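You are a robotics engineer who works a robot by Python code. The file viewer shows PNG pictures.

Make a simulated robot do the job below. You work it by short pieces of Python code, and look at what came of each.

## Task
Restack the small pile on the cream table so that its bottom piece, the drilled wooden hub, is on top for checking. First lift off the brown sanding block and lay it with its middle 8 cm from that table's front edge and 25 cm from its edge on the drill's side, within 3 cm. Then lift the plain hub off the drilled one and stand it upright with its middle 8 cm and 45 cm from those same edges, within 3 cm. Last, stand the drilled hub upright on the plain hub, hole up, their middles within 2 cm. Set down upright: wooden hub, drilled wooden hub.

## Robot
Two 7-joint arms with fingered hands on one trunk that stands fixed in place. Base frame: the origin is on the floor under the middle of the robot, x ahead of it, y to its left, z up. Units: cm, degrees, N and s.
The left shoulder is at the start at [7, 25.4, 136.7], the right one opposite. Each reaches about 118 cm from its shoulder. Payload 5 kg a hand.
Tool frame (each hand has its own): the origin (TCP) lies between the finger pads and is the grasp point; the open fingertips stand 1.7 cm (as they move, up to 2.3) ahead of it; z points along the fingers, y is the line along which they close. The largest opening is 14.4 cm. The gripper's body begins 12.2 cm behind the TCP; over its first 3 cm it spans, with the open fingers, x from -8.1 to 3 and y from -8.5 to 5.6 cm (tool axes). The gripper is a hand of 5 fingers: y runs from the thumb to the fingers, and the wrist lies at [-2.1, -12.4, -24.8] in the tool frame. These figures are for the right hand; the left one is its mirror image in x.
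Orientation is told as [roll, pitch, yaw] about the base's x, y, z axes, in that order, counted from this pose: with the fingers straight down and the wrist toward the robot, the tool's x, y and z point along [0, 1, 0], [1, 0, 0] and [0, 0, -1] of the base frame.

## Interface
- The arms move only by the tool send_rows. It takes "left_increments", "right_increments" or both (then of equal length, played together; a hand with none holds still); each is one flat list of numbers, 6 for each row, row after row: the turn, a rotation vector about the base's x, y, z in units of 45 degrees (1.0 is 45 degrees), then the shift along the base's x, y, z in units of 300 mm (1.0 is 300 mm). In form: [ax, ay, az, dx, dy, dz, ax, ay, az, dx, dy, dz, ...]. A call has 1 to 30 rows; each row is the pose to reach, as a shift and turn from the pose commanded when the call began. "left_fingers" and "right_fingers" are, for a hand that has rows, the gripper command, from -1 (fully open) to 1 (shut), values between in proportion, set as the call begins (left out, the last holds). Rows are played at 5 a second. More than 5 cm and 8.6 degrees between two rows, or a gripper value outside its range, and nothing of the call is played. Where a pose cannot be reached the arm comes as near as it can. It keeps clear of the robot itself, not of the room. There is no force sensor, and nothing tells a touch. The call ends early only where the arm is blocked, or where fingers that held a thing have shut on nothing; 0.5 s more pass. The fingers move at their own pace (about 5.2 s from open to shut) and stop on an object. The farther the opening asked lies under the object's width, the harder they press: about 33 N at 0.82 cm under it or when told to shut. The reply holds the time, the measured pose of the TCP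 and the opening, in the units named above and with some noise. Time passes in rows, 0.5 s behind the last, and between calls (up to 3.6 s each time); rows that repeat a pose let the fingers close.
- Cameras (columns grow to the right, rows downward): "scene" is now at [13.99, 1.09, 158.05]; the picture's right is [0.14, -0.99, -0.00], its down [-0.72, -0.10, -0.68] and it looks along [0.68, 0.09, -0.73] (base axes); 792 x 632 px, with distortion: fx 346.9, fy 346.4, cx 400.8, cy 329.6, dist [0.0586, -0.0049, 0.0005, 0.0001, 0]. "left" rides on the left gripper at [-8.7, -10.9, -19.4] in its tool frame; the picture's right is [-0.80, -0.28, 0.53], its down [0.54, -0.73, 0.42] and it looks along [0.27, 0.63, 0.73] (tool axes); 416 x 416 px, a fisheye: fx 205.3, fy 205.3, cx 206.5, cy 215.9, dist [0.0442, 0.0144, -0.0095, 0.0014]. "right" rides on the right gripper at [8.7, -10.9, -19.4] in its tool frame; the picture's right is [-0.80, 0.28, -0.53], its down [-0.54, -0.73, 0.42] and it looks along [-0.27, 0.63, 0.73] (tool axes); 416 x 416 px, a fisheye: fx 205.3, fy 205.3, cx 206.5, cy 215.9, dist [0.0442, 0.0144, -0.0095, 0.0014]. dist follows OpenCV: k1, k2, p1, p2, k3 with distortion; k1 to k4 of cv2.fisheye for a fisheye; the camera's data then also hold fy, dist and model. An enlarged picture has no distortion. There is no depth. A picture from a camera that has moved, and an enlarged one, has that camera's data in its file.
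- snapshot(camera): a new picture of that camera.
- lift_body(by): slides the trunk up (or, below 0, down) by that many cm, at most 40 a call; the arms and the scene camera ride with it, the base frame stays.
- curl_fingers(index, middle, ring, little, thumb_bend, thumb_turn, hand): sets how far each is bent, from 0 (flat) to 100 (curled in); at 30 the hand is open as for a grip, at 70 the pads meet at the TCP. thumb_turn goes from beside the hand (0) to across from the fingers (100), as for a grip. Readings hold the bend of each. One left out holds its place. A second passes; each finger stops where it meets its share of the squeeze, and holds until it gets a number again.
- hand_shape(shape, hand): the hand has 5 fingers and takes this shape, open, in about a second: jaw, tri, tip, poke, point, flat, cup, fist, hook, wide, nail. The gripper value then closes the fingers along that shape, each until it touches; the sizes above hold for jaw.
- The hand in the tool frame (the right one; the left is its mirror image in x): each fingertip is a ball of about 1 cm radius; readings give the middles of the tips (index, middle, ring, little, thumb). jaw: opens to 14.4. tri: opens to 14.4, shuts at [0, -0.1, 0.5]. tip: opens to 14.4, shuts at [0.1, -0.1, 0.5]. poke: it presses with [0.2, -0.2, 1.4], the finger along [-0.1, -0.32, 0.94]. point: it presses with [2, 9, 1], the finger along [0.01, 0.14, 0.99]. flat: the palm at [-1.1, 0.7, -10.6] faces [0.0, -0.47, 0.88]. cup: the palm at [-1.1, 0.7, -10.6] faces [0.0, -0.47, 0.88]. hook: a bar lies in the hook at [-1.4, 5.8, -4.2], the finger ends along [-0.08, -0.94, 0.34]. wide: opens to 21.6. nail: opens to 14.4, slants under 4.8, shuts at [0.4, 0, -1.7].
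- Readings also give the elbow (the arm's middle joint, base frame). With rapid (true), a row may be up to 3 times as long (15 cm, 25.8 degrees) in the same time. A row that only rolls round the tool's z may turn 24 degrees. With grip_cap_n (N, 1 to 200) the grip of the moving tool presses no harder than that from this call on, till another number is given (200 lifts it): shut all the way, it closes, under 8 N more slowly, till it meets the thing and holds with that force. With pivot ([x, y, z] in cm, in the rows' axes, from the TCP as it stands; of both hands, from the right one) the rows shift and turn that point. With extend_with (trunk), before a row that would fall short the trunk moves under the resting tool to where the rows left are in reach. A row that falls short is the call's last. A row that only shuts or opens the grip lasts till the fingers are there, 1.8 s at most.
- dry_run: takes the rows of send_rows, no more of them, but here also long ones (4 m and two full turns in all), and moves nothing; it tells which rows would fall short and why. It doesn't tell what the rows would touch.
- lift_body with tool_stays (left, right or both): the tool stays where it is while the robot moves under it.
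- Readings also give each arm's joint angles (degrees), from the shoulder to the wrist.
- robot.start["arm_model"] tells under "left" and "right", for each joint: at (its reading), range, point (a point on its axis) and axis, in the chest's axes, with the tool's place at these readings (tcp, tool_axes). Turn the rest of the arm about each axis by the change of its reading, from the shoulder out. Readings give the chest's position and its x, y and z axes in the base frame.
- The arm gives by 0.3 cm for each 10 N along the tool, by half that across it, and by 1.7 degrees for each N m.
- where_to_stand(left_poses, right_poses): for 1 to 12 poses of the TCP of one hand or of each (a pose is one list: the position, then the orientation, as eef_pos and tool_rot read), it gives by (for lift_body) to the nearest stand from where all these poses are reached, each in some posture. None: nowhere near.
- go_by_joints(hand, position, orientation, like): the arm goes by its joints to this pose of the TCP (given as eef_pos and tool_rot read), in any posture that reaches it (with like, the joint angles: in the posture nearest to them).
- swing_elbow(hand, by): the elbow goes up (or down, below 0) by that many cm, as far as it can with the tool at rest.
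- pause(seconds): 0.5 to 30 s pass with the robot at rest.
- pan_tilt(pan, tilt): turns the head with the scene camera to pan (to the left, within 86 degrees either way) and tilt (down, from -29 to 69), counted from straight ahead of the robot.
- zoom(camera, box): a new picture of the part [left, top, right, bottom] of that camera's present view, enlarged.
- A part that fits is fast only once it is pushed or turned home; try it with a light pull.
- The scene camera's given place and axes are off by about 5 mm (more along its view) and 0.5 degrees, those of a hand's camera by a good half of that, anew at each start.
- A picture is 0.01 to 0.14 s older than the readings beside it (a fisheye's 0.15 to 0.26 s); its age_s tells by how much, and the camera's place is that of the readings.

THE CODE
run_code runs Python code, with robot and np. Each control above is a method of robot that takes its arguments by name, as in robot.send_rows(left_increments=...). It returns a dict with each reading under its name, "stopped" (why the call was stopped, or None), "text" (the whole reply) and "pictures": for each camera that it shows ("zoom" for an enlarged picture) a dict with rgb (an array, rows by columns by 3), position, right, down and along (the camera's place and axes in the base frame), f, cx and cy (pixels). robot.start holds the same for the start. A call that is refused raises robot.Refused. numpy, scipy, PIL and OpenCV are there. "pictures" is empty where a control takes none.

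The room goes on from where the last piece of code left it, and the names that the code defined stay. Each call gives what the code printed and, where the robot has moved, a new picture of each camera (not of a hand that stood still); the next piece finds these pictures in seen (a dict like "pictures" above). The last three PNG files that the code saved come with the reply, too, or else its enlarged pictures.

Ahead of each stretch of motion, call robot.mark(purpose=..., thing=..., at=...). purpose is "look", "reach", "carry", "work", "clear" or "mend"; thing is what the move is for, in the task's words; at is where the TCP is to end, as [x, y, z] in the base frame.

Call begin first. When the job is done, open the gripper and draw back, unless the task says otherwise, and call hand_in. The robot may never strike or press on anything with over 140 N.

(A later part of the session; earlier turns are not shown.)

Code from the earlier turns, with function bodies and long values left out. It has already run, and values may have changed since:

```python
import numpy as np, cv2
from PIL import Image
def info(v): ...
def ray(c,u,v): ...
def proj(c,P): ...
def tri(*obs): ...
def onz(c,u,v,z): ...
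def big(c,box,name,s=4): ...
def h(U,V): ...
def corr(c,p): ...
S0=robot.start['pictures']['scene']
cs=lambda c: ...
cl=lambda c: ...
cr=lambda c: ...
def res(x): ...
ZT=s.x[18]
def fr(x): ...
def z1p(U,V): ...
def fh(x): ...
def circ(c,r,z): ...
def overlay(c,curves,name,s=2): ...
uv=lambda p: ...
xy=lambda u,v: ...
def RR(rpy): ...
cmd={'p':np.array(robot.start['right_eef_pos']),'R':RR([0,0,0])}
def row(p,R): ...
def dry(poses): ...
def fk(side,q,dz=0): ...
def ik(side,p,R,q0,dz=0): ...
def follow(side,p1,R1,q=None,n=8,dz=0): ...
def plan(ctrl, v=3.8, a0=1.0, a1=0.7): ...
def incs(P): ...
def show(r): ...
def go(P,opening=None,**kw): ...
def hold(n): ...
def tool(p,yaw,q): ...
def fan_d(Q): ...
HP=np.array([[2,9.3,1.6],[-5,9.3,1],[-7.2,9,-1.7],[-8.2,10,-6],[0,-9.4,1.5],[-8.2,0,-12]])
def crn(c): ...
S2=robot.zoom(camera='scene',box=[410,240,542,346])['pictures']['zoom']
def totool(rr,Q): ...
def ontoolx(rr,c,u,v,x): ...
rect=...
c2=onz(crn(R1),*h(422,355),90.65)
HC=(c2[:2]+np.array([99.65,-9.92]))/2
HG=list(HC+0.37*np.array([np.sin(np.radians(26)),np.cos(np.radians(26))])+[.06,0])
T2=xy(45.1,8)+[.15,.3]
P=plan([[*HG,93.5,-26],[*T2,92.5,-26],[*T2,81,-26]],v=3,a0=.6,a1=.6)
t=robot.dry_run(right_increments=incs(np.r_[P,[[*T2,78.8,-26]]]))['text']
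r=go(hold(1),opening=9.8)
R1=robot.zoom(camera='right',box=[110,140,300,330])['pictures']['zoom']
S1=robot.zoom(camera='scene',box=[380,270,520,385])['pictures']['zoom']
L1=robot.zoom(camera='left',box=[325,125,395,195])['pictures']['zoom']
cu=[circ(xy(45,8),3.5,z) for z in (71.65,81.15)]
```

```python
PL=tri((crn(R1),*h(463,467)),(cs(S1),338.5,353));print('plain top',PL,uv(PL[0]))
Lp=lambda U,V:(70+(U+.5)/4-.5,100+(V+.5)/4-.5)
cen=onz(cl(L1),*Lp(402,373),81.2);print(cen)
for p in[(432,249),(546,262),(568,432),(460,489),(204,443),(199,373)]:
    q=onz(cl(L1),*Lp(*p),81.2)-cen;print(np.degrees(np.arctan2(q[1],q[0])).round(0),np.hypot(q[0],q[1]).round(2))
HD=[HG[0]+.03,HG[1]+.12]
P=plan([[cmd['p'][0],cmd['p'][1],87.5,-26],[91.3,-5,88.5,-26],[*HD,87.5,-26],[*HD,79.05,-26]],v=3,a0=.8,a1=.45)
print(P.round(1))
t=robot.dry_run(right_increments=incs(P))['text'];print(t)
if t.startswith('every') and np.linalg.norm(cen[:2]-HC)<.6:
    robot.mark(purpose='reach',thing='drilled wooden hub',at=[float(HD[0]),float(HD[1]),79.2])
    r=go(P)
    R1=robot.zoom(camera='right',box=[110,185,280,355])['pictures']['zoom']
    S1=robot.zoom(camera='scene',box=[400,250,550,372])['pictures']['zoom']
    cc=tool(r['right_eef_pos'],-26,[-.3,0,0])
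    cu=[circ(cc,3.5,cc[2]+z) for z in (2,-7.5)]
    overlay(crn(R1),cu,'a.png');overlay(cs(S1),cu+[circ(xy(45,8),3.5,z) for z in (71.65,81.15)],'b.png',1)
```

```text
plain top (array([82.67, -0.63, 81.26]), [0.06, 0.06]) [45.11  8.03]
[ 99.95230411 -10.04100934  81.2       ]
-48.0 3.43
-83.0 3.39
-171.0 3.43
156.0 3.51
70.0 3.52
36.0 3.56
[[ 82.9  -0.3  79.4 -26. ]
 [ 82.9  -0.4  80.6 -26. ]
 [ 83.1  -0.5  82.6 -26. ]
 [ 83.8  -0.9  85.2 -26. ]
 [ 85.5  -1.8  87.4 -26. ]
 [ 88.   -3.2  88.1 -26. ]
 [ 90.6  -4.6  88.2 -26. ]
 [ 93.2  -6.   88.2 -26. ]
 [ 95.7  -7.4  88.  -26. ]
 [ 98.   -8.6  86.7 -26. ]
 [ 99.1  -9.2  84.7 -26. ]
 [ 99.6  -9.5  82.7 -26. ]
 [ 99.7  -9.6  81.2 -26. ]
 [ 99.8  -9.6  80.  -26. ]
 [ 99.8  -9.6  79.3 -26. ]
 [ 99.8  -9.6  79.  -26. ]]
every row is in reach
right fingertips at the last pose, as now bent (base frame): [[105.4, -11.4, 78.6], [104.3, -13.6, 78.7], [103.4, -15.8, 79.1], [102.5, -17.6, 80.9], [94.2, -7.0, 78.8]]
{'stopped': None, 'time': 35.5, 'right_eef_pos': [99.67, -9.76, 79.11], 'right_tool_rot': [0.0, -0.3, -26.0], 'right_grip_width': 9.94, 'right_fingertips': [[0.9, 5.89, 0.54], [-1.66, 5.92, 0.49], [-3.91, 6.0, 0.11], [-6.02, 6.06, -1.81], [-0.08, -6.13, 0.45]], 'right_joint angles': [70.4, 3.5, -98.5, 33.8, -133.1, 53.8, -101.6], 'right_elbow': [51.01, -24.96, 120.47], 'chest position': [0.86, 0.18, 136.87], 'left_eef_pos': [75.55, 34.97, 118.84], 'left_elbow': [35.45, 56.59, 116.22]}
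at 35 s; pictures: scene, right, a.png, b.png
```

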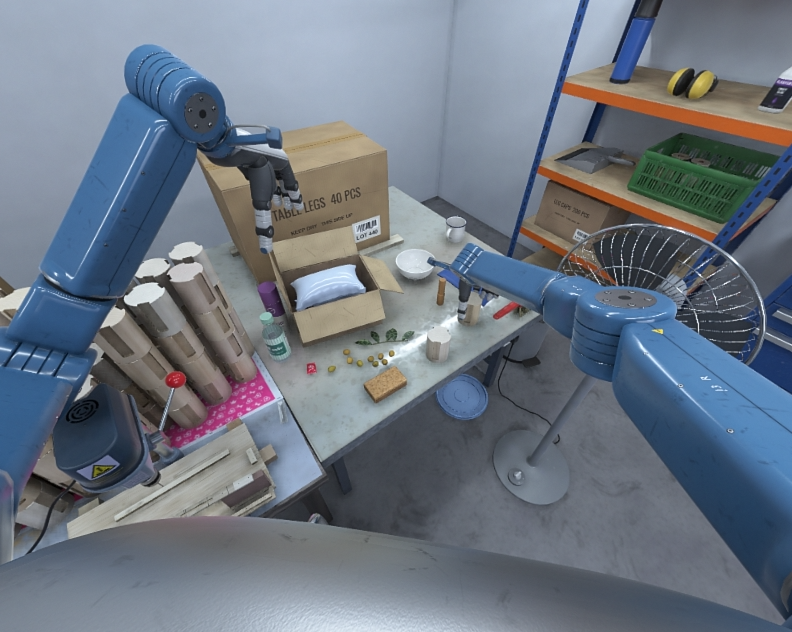

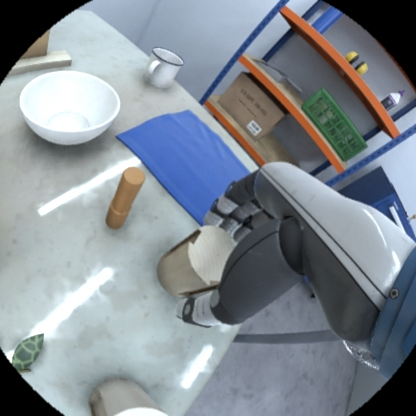

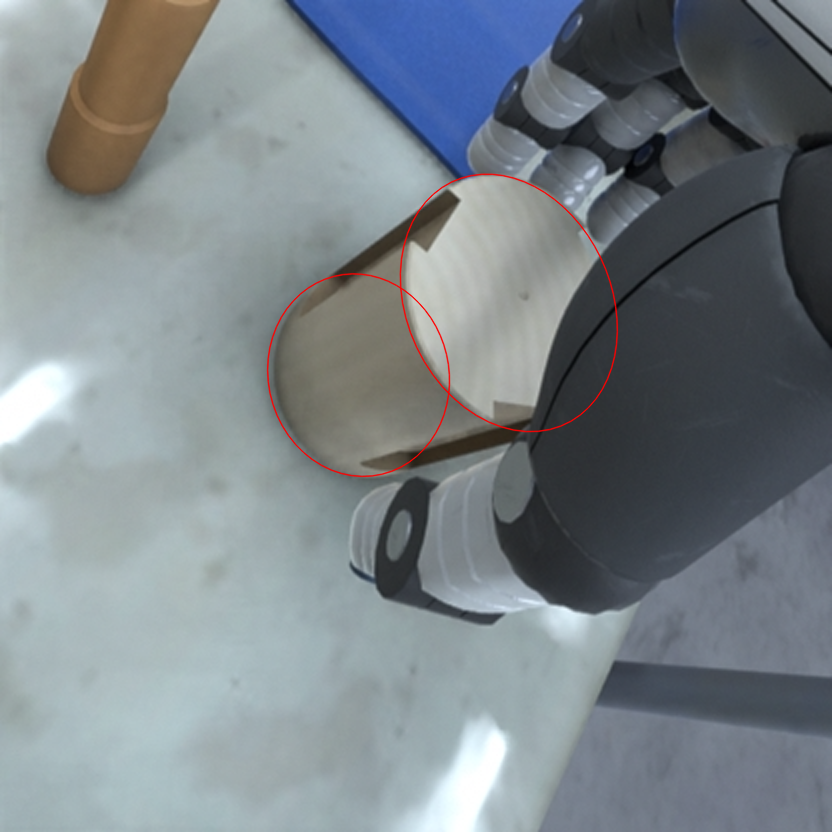

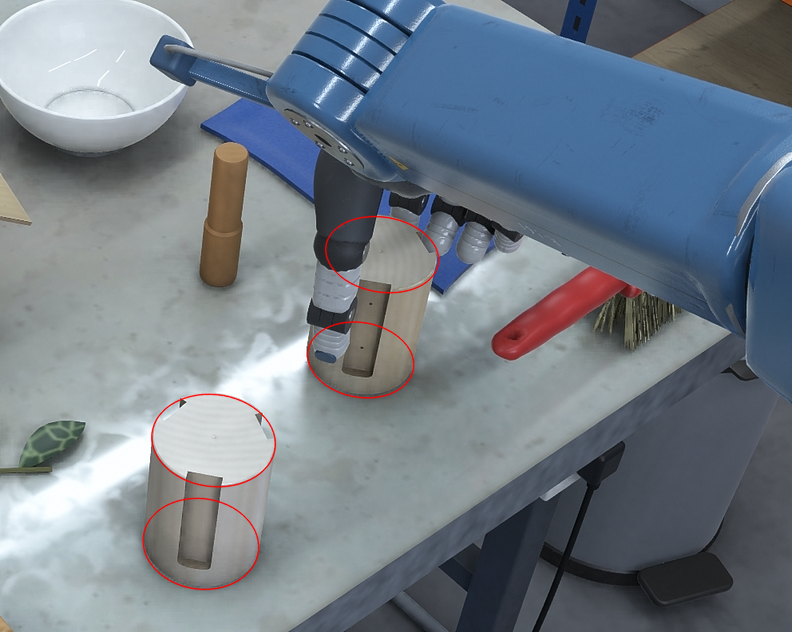

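```python
r=go(hold(2),opening=6.0,grip_cap_n=20)
ft=np.array(r['right_fingertips'])
T3=[T2[0]+.1,T2[1]]
P=plan([[*HD,91,-26],[91,-4.8,95,-26],[*T3,94.5,-26],[*T3,90.5,-26]],v=3,a0=.6,a1=.5)
print(P.round(1))
t=robot.dry_run(right_increments=incs(P))['text'];print(t)
if t.startswith('every') and 6.05<r['right_grip_width']<6.7 and min(ft[0,1],ft[1,1])>3.8:
    robot.mark(purpose='carry',thing='drilled wooden hub',at=[float(T3[0]),float(T3[1]),88.7])
    r=go(P)
R1=robot.zoom(camera='right',box=[110,185,280,355])['pictures']['zoom']
S1=robot.zoom(camera='scene',box=[380,265,520,380])['pictures']['zoom']
L1=robot.zoom(camera='left',box=[320,150,416,246])['pictures']['zoom']
cu=[circ(PL[0],3.5,z) for z in (71.65,81.15,r['right_eef_pos'][2]-7.5,r['right_eef_pos'][2]+2)]
overlay(crn(R1),cu,'a.png');overlay(cs(S1),cu,'b.png',1);overlay(cl(L1),cu,'c.png')
```

```text
{'stopped': None, 'time': 37.4, 'right_eef_pos': [99.68, -9.76, 79.11], 'right_tool_rot': [0.0, -0.3, -26.0], 'right_grip_width': 6.11, 'right_fingertips': [[0.88, 4.22, 0.65], [-1.64, 3.93, 0.57], [-3.85, 3.51, -0.01], [-6.08, 3.86, -1.69], [0.01, -4.29, 0.43]], 'right_joint angles': [70.4, 3.5, -98.5, 33.7, -133.1, 53.8, -101.7], 'right_elbow': [51.01, -24.96, 120.47], 'chest position': [0.86, 0.18, 136.87], 'left_eef_pos': [75.55, 34.96, 118.85], 'left_elbow': [35.45, 56.59, 116.22]}
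[[ 99.8  -9.6  79.4 -26. ]
 [ 99.8  -9.6  80.3 -26. ]
 [ 99.8  -9.6  81.7 -26. ]
 [ 99.6  -9.5  83.7 -26. ]
 [ 99.3  -9.3  86.2 -26. ]
 [ 98.6  -8.9  88.9 -26. ]
 [ 97.3  -8.3  91.4 -26. ]
 [ 95.3  -7.2  93.  -26. ]
 [ 93.   -5.9  93.9 -26. ]
 [ 90.5  -4.5  94.5 -26. ]
 [ 88.   -3.2  94.8 -26. ]
 [ 85.8  -2.   94.6 -26. ]
 [ 84.2  -1.   93.8 -26. ]
 [ 83.3  -0.5  92.6 -26. ]
 [ 83.   -0.4  91.5 -26. ]
 [ 82.9  -0.3  90.8 -26. ]
 [ 82.9  -0.3  90.5 -26. ]]
every row is in reach
right fingertips at the last pose, as now bent (base frame): [[86.9, -1.4, 90.1], [85.7, -3.5, 90.1], [84.2, -5.4, 90.7], [83.6, -7.6, 92.4], [78.9, 1.5, 90.3]]
{'stopped': None, 'time': 41.8, 'right_eef_pos': [82.82, -0.44, 90.7], 'right_tool_rot': [0.0, -0.2, -26.0], 'right_grip_width': 6.21, 'right_fingertips': [[0.89, 4.07, 0.52], [-1.62, 4.04, 0.48], [-3.85, 3.51, -0.01], [-6.12, 3.71, -1.72], [-0.1, -4.44, 0.4]], 'right_joint angles': [77.6, 16.1, -98.6, 83.0, -138.2, 82.5, -77.9], 'right_elbow': [51.84, -34.98, 126.41], 'chest position': [0.84, 0.17, 136.76], 'left_eef_pos': [75.56, 34.98, 118.82], 'left_elbow': [35.45, 56.59, 116.22]}
at 42 s; pictures: scene, right, a.png, b.png, c.png
```

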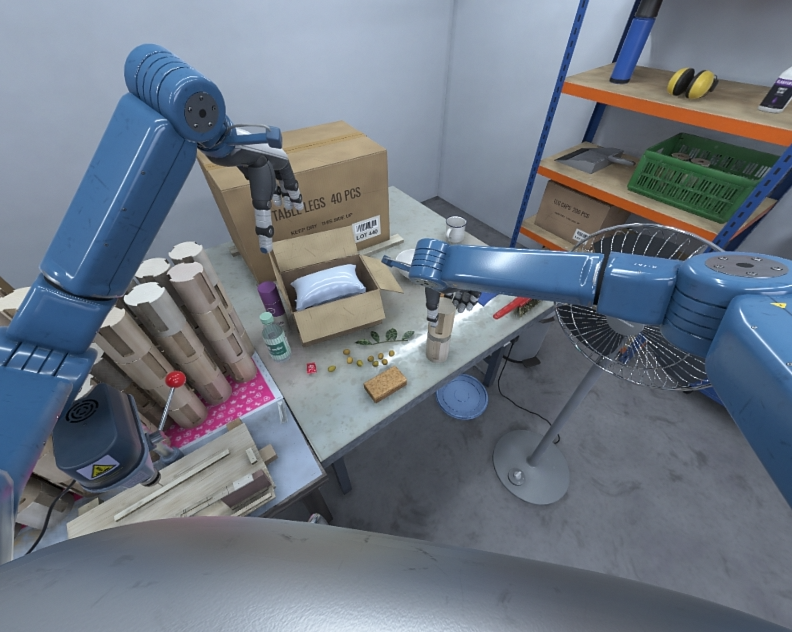

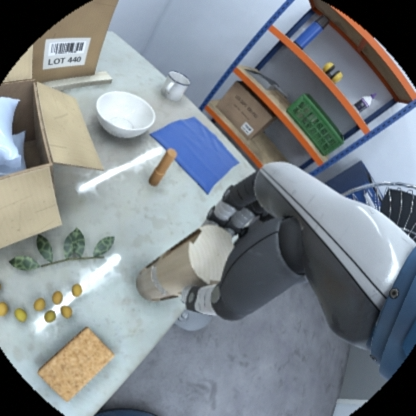

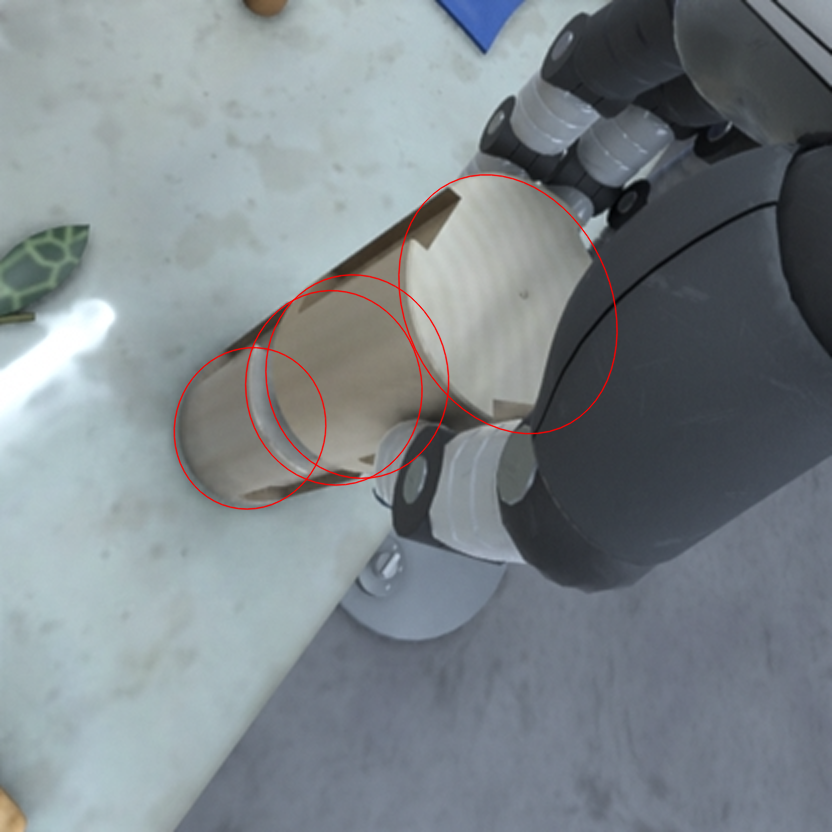

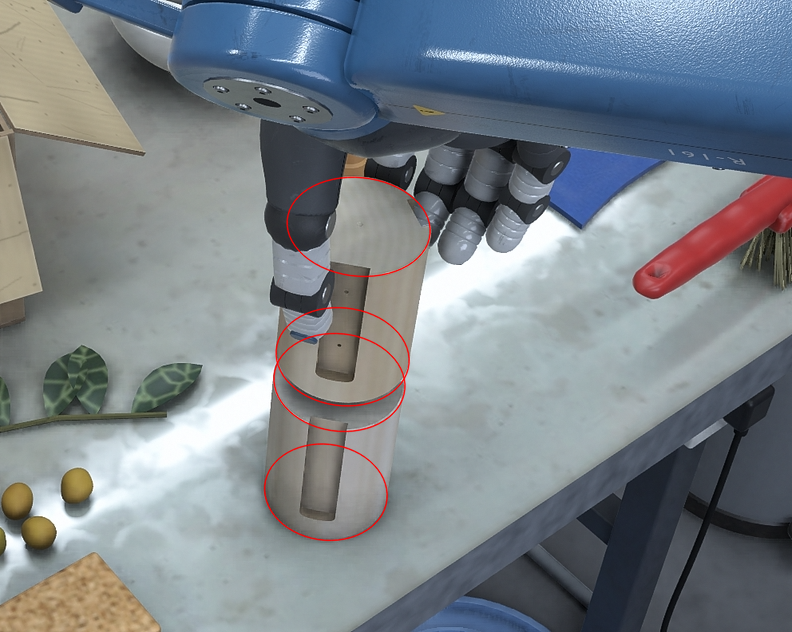

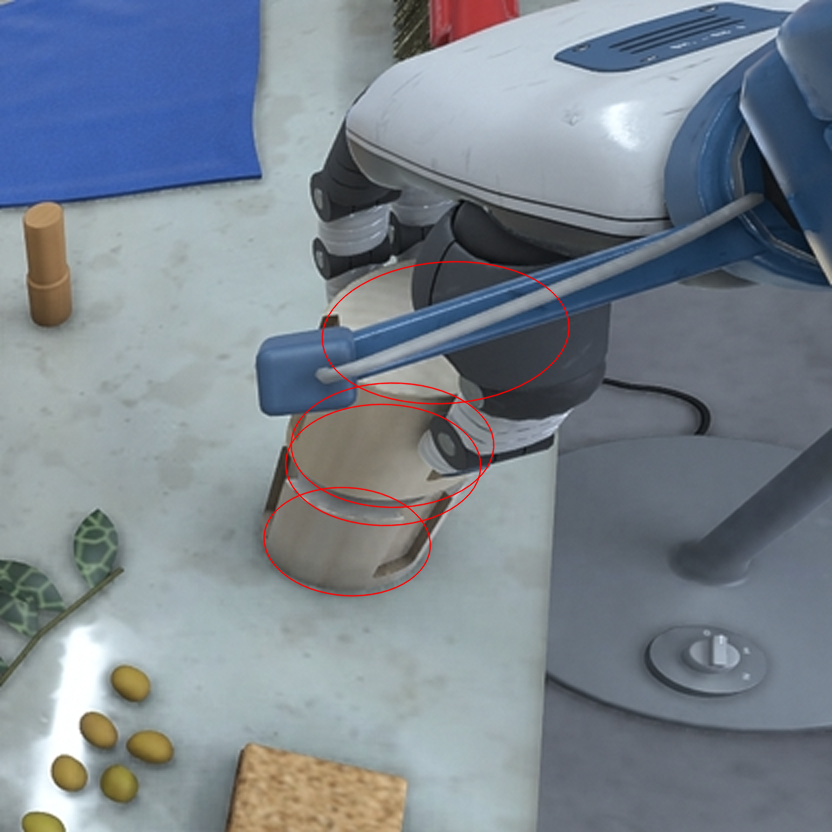

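```python
r=go(plan([[*T3,88.4,-26]],a0=.5,a1=.3))
robot.mark(purpose='clear',thing='drilled wooden hub',at=[70,-14,108])
r=go(hold(1),opening=9.8)
S1=robot.zoom(camera='scene',box=[380,265,520,380])['pictures']['zoom']
R1=robot.zoom(camera='right',box=[110,185,280,355])['pictures']['zoom']
```

```text
{'stopped': None, 'time': 43.0, 'right_eef_pos': [82.75, -0.39, 88.64], 'right_tool_rot': [0.0, -0.2, -26.0], 'right_grip_width': 6.21, 'right_fingertips': [[0.89, 4.07, 0.52], [-1.62, 4.04, 0.48], [-3.85, 3.51, -0.01], [-6.12, 3.71, -1.72], [-0.1, -4.44, 0.4]], 'right_joint angles': [76.4, 15.5, -99.4, 81.7, -139.2, 81.2, -77.3], 'right_elbow': [51.78, -34.76, 125.51], 'chest position': [0.84, 0.17, 136.76], 'left_eef_pos': [75.56, 34.97, 118.84], 'left_elbow': [35.45, 56.59, 116.22]}
{'stopped': None, 'time': 44.8, 'right_eef_pos': [82.75, -0.41, 88.69], 'right_tool_rot': [0.0, -0.2, -26.0], 'right_grip_width': 9.79, 'right_fingertips': [[0.81, 5.92, 0.59], [-1.63, 5.91, 0.56], [-3.89, 5.91, 0.01], [-6.13, 6.3, -1.81], [-0.06, -5.99, 0.42]], 'right_joint angles': [76.5, 15.5, -99.4, 81.7, -139.2, 81.3, -77.3], 'right_elbow': [51.78, -34.76, 125.51], 'chest position': [0.82, 0.17, 136.76], 'left_eef_pos': [75.55, 34.97, 118.84], 'left_elbow': [35.45, 56.59, 116.22]}
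at 45 s; pictures: scene, right, 092_zoom.png, 093_zoom.png
```

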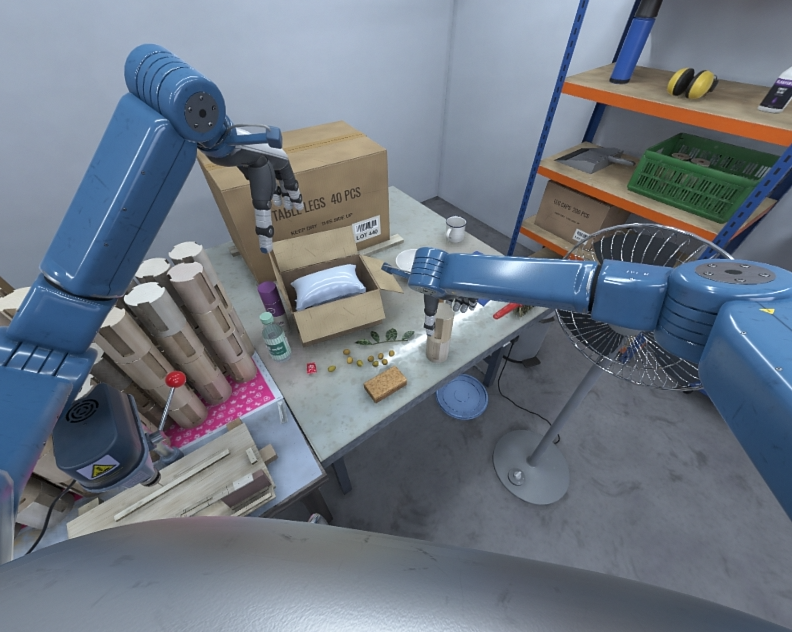

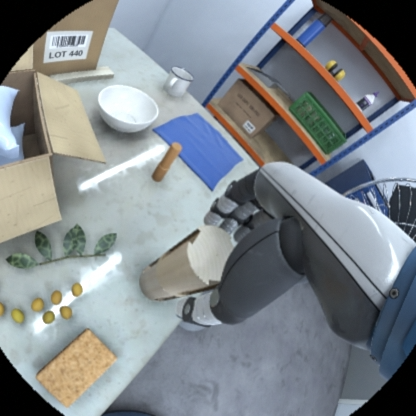

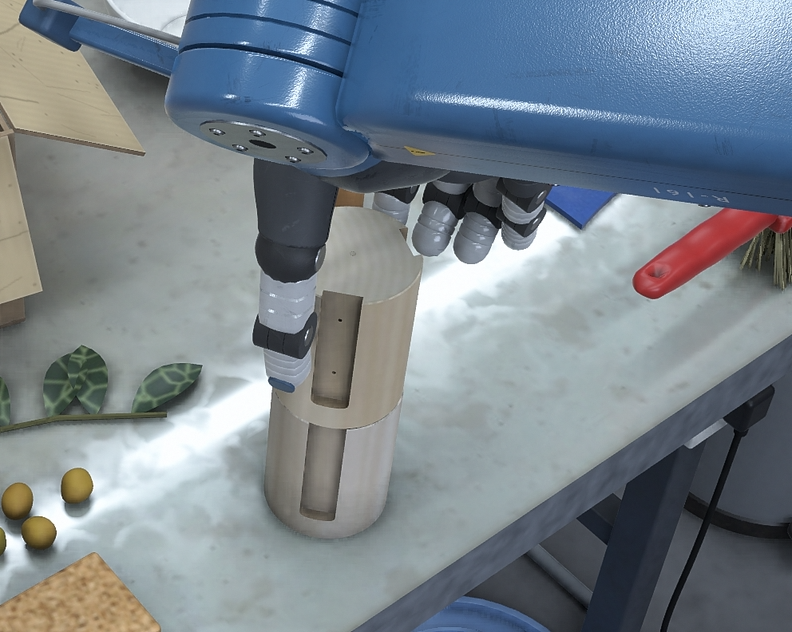

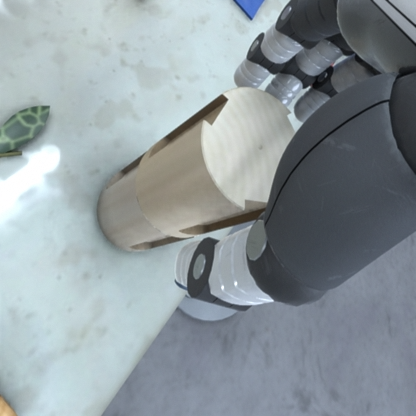

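```python
P=plan([[*T3,99,-26],[80,-4,106,-24],[70,-14,112,-18]])
print(P.round(1),min(fan_d(tool(p[:3],p[3],HP)) for p in P))
q,e=follow('right',P[-1][:3],RR([0,0,P[-1][3]]),q=r['right_joint angles']);Pj,_=fk('right',q);print(q.round(),Pj[3],fan_d(Pj[3:6]))
t=robot.dry_run(right_increments=incs(P))['text'];print(t)
if t.startswith('every') and fan_d(Pj[3:6])>15:
    robot.mark(purpose='clear',thing='drilled wooden hub',at=[70,-14,112])
    r=go(P,opening=14.4)
    S1=robot.zoom(camera='scene',box=[300,280,520,470])['pictures']['zoom']
    L1=robot.zoom(camera='left',box=[320,150,416,246])['pictures']['zoom']
    cu=[circ(xy(45,8),3.5,z) for z in (71.7,81.2,90.7)]+[rect,np.array([[*xy(0,25),ZT],[*xy(0,0),ZT],[*xy(70,0),ZT]])]
    overlay(cs(S1),cu,'a.png',1);overlay(cl(L1),cu[:3],'b.png')
    Image.fromarray(cv2.absdiff(S0['rgb'],robot.snapshot(camera='scene')['pictures']['scene']['rgb'])).save('c.png')
```

```text
[[ 82.9  -0.3  88.9 -26. ]
 [ 82.9  -0.4  90.3 -26. ]
 [ 82.8  -0.4  92.7 -26. ]
 [ 82.6  -0.6  95.9 -25.8]
 [ 82.2  -1.2  99.4 -25.6]
 [ 81.4  -2.3 102.7 -24.9]
 [ 79.6  -4.3 105.1 -23.8]
 [ 77.4  -6.5 107.  -22.5]
 [ 75.3  -8.7 108.6 -21.2]
 [ 73.4 -10.6 109.8 -20.1]
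 [ 72.  -12.  110.8 -19.2]
 [ 70.9 -13.1 111.4 -18.5]
 [ 70.3 -13.7 111.8 -18.2]
 [ 70.  -14.  112.  -18. ]] 12.066945200189563
[  92.   41.  -92.  119. -126.   92.  -85.] [ 44.54873435 -53.52986615 137.85042885] 28.595142017186102
every row is in reach
right fingertips at the last pose, as now bent (base frame): [[75.8, -15.0, 111.6], [75.0, -17.4, 111.6], [74.3, -19.5, 112.2], [74.0, -21.8, 114.0], [64.2, -12.2, 111.8]]
{'stopped': None, 'time': 48.0, 'right_eef_pos': [69.92, -14.02, 112.29], 'right_tool_rot': [0.0, 0.1, -18.1], 'right_grip_width': 13.43, 'right_fingertips': [[0.84, 8.08, 0.39], [-1.61, 8.23, 0.61], [-3.89, 8.29, 0.01], [-6.07, 7.92, -2.53], [0.05, -8.3, 0.29]], 'right_joint angles': [92.1, 41.6, -91.0, 119.7, -125.6, 93.2, -84.8], 'right_elbow': [44.2, -53.88, 137.71], 'chest position': [0.92, 0.11, 136.41], 'left_eef_pos': [75.58, 34.93, 118.86], 'left_elbow': [36.0, 56.49, 116.28]}
at 51 s; pictures: scene, right, a.png, b.png, c.png
```

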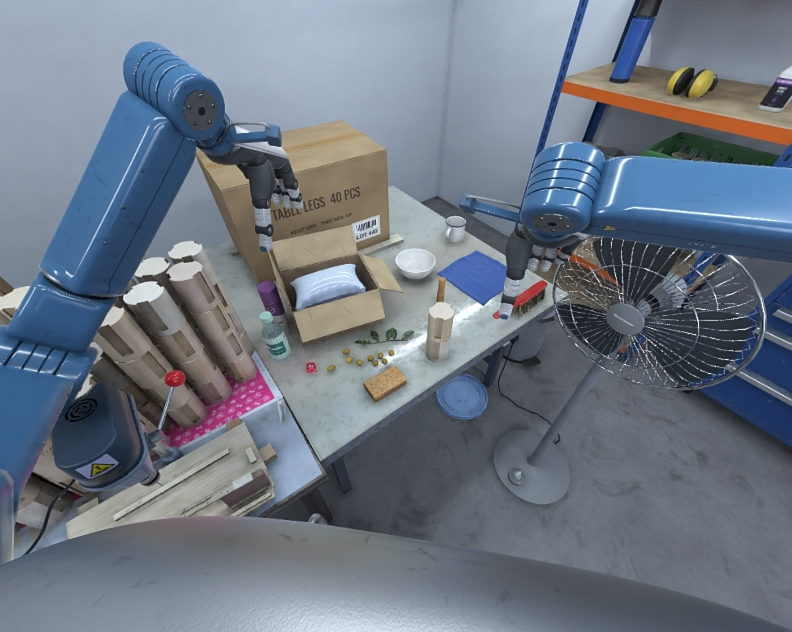

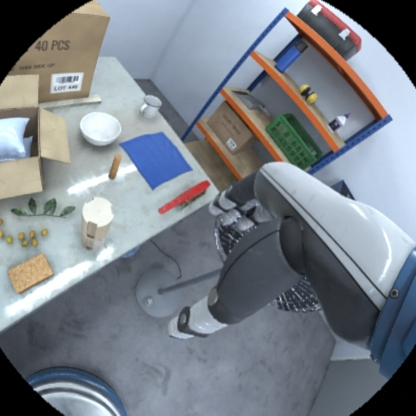

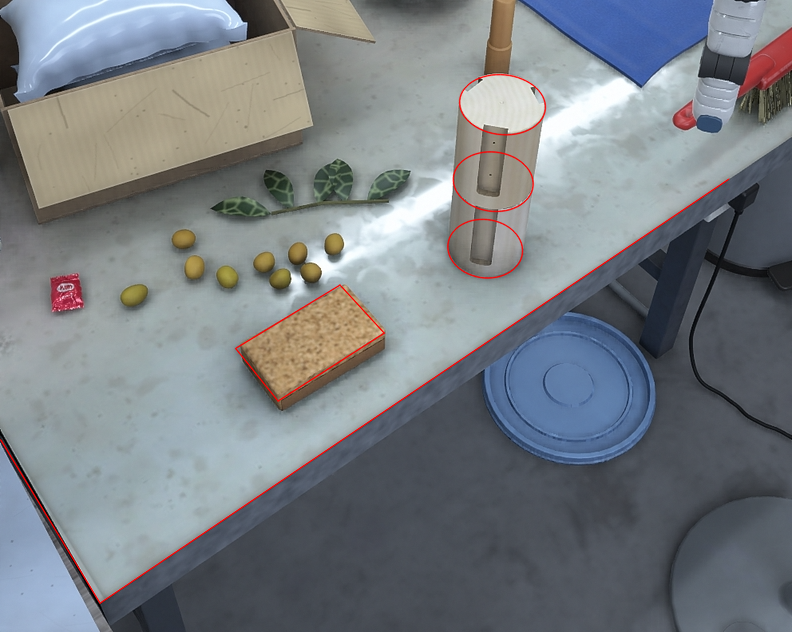

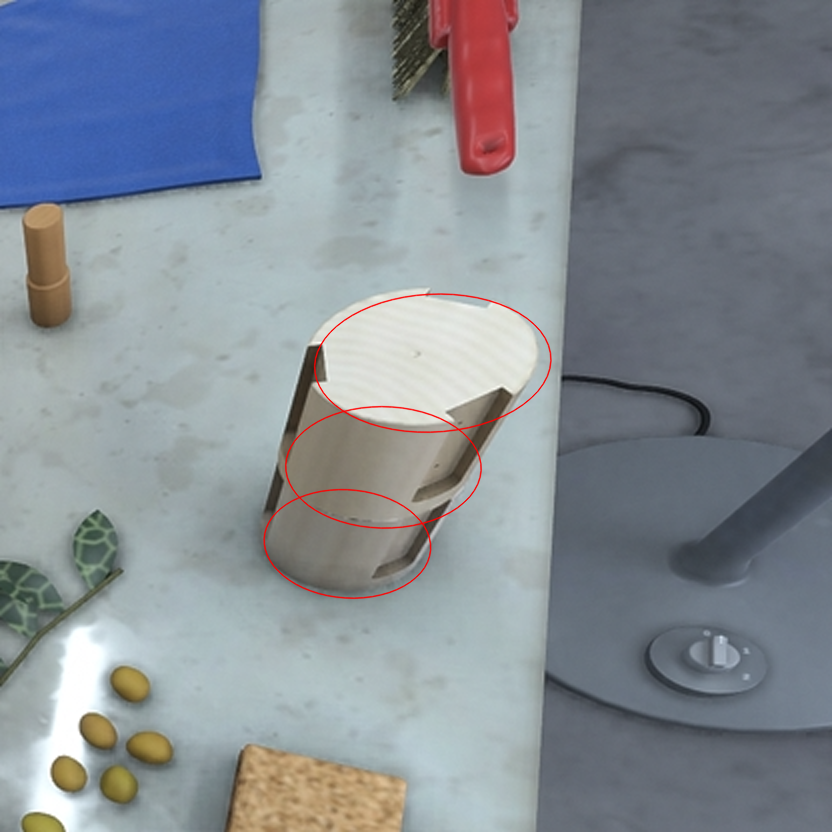

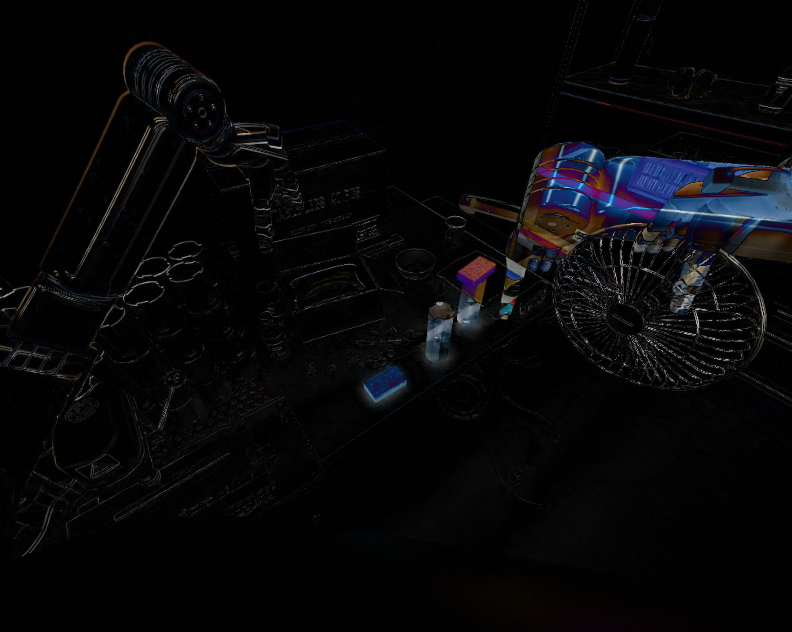

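Request:
hand_in()

```text
Handed in.
```

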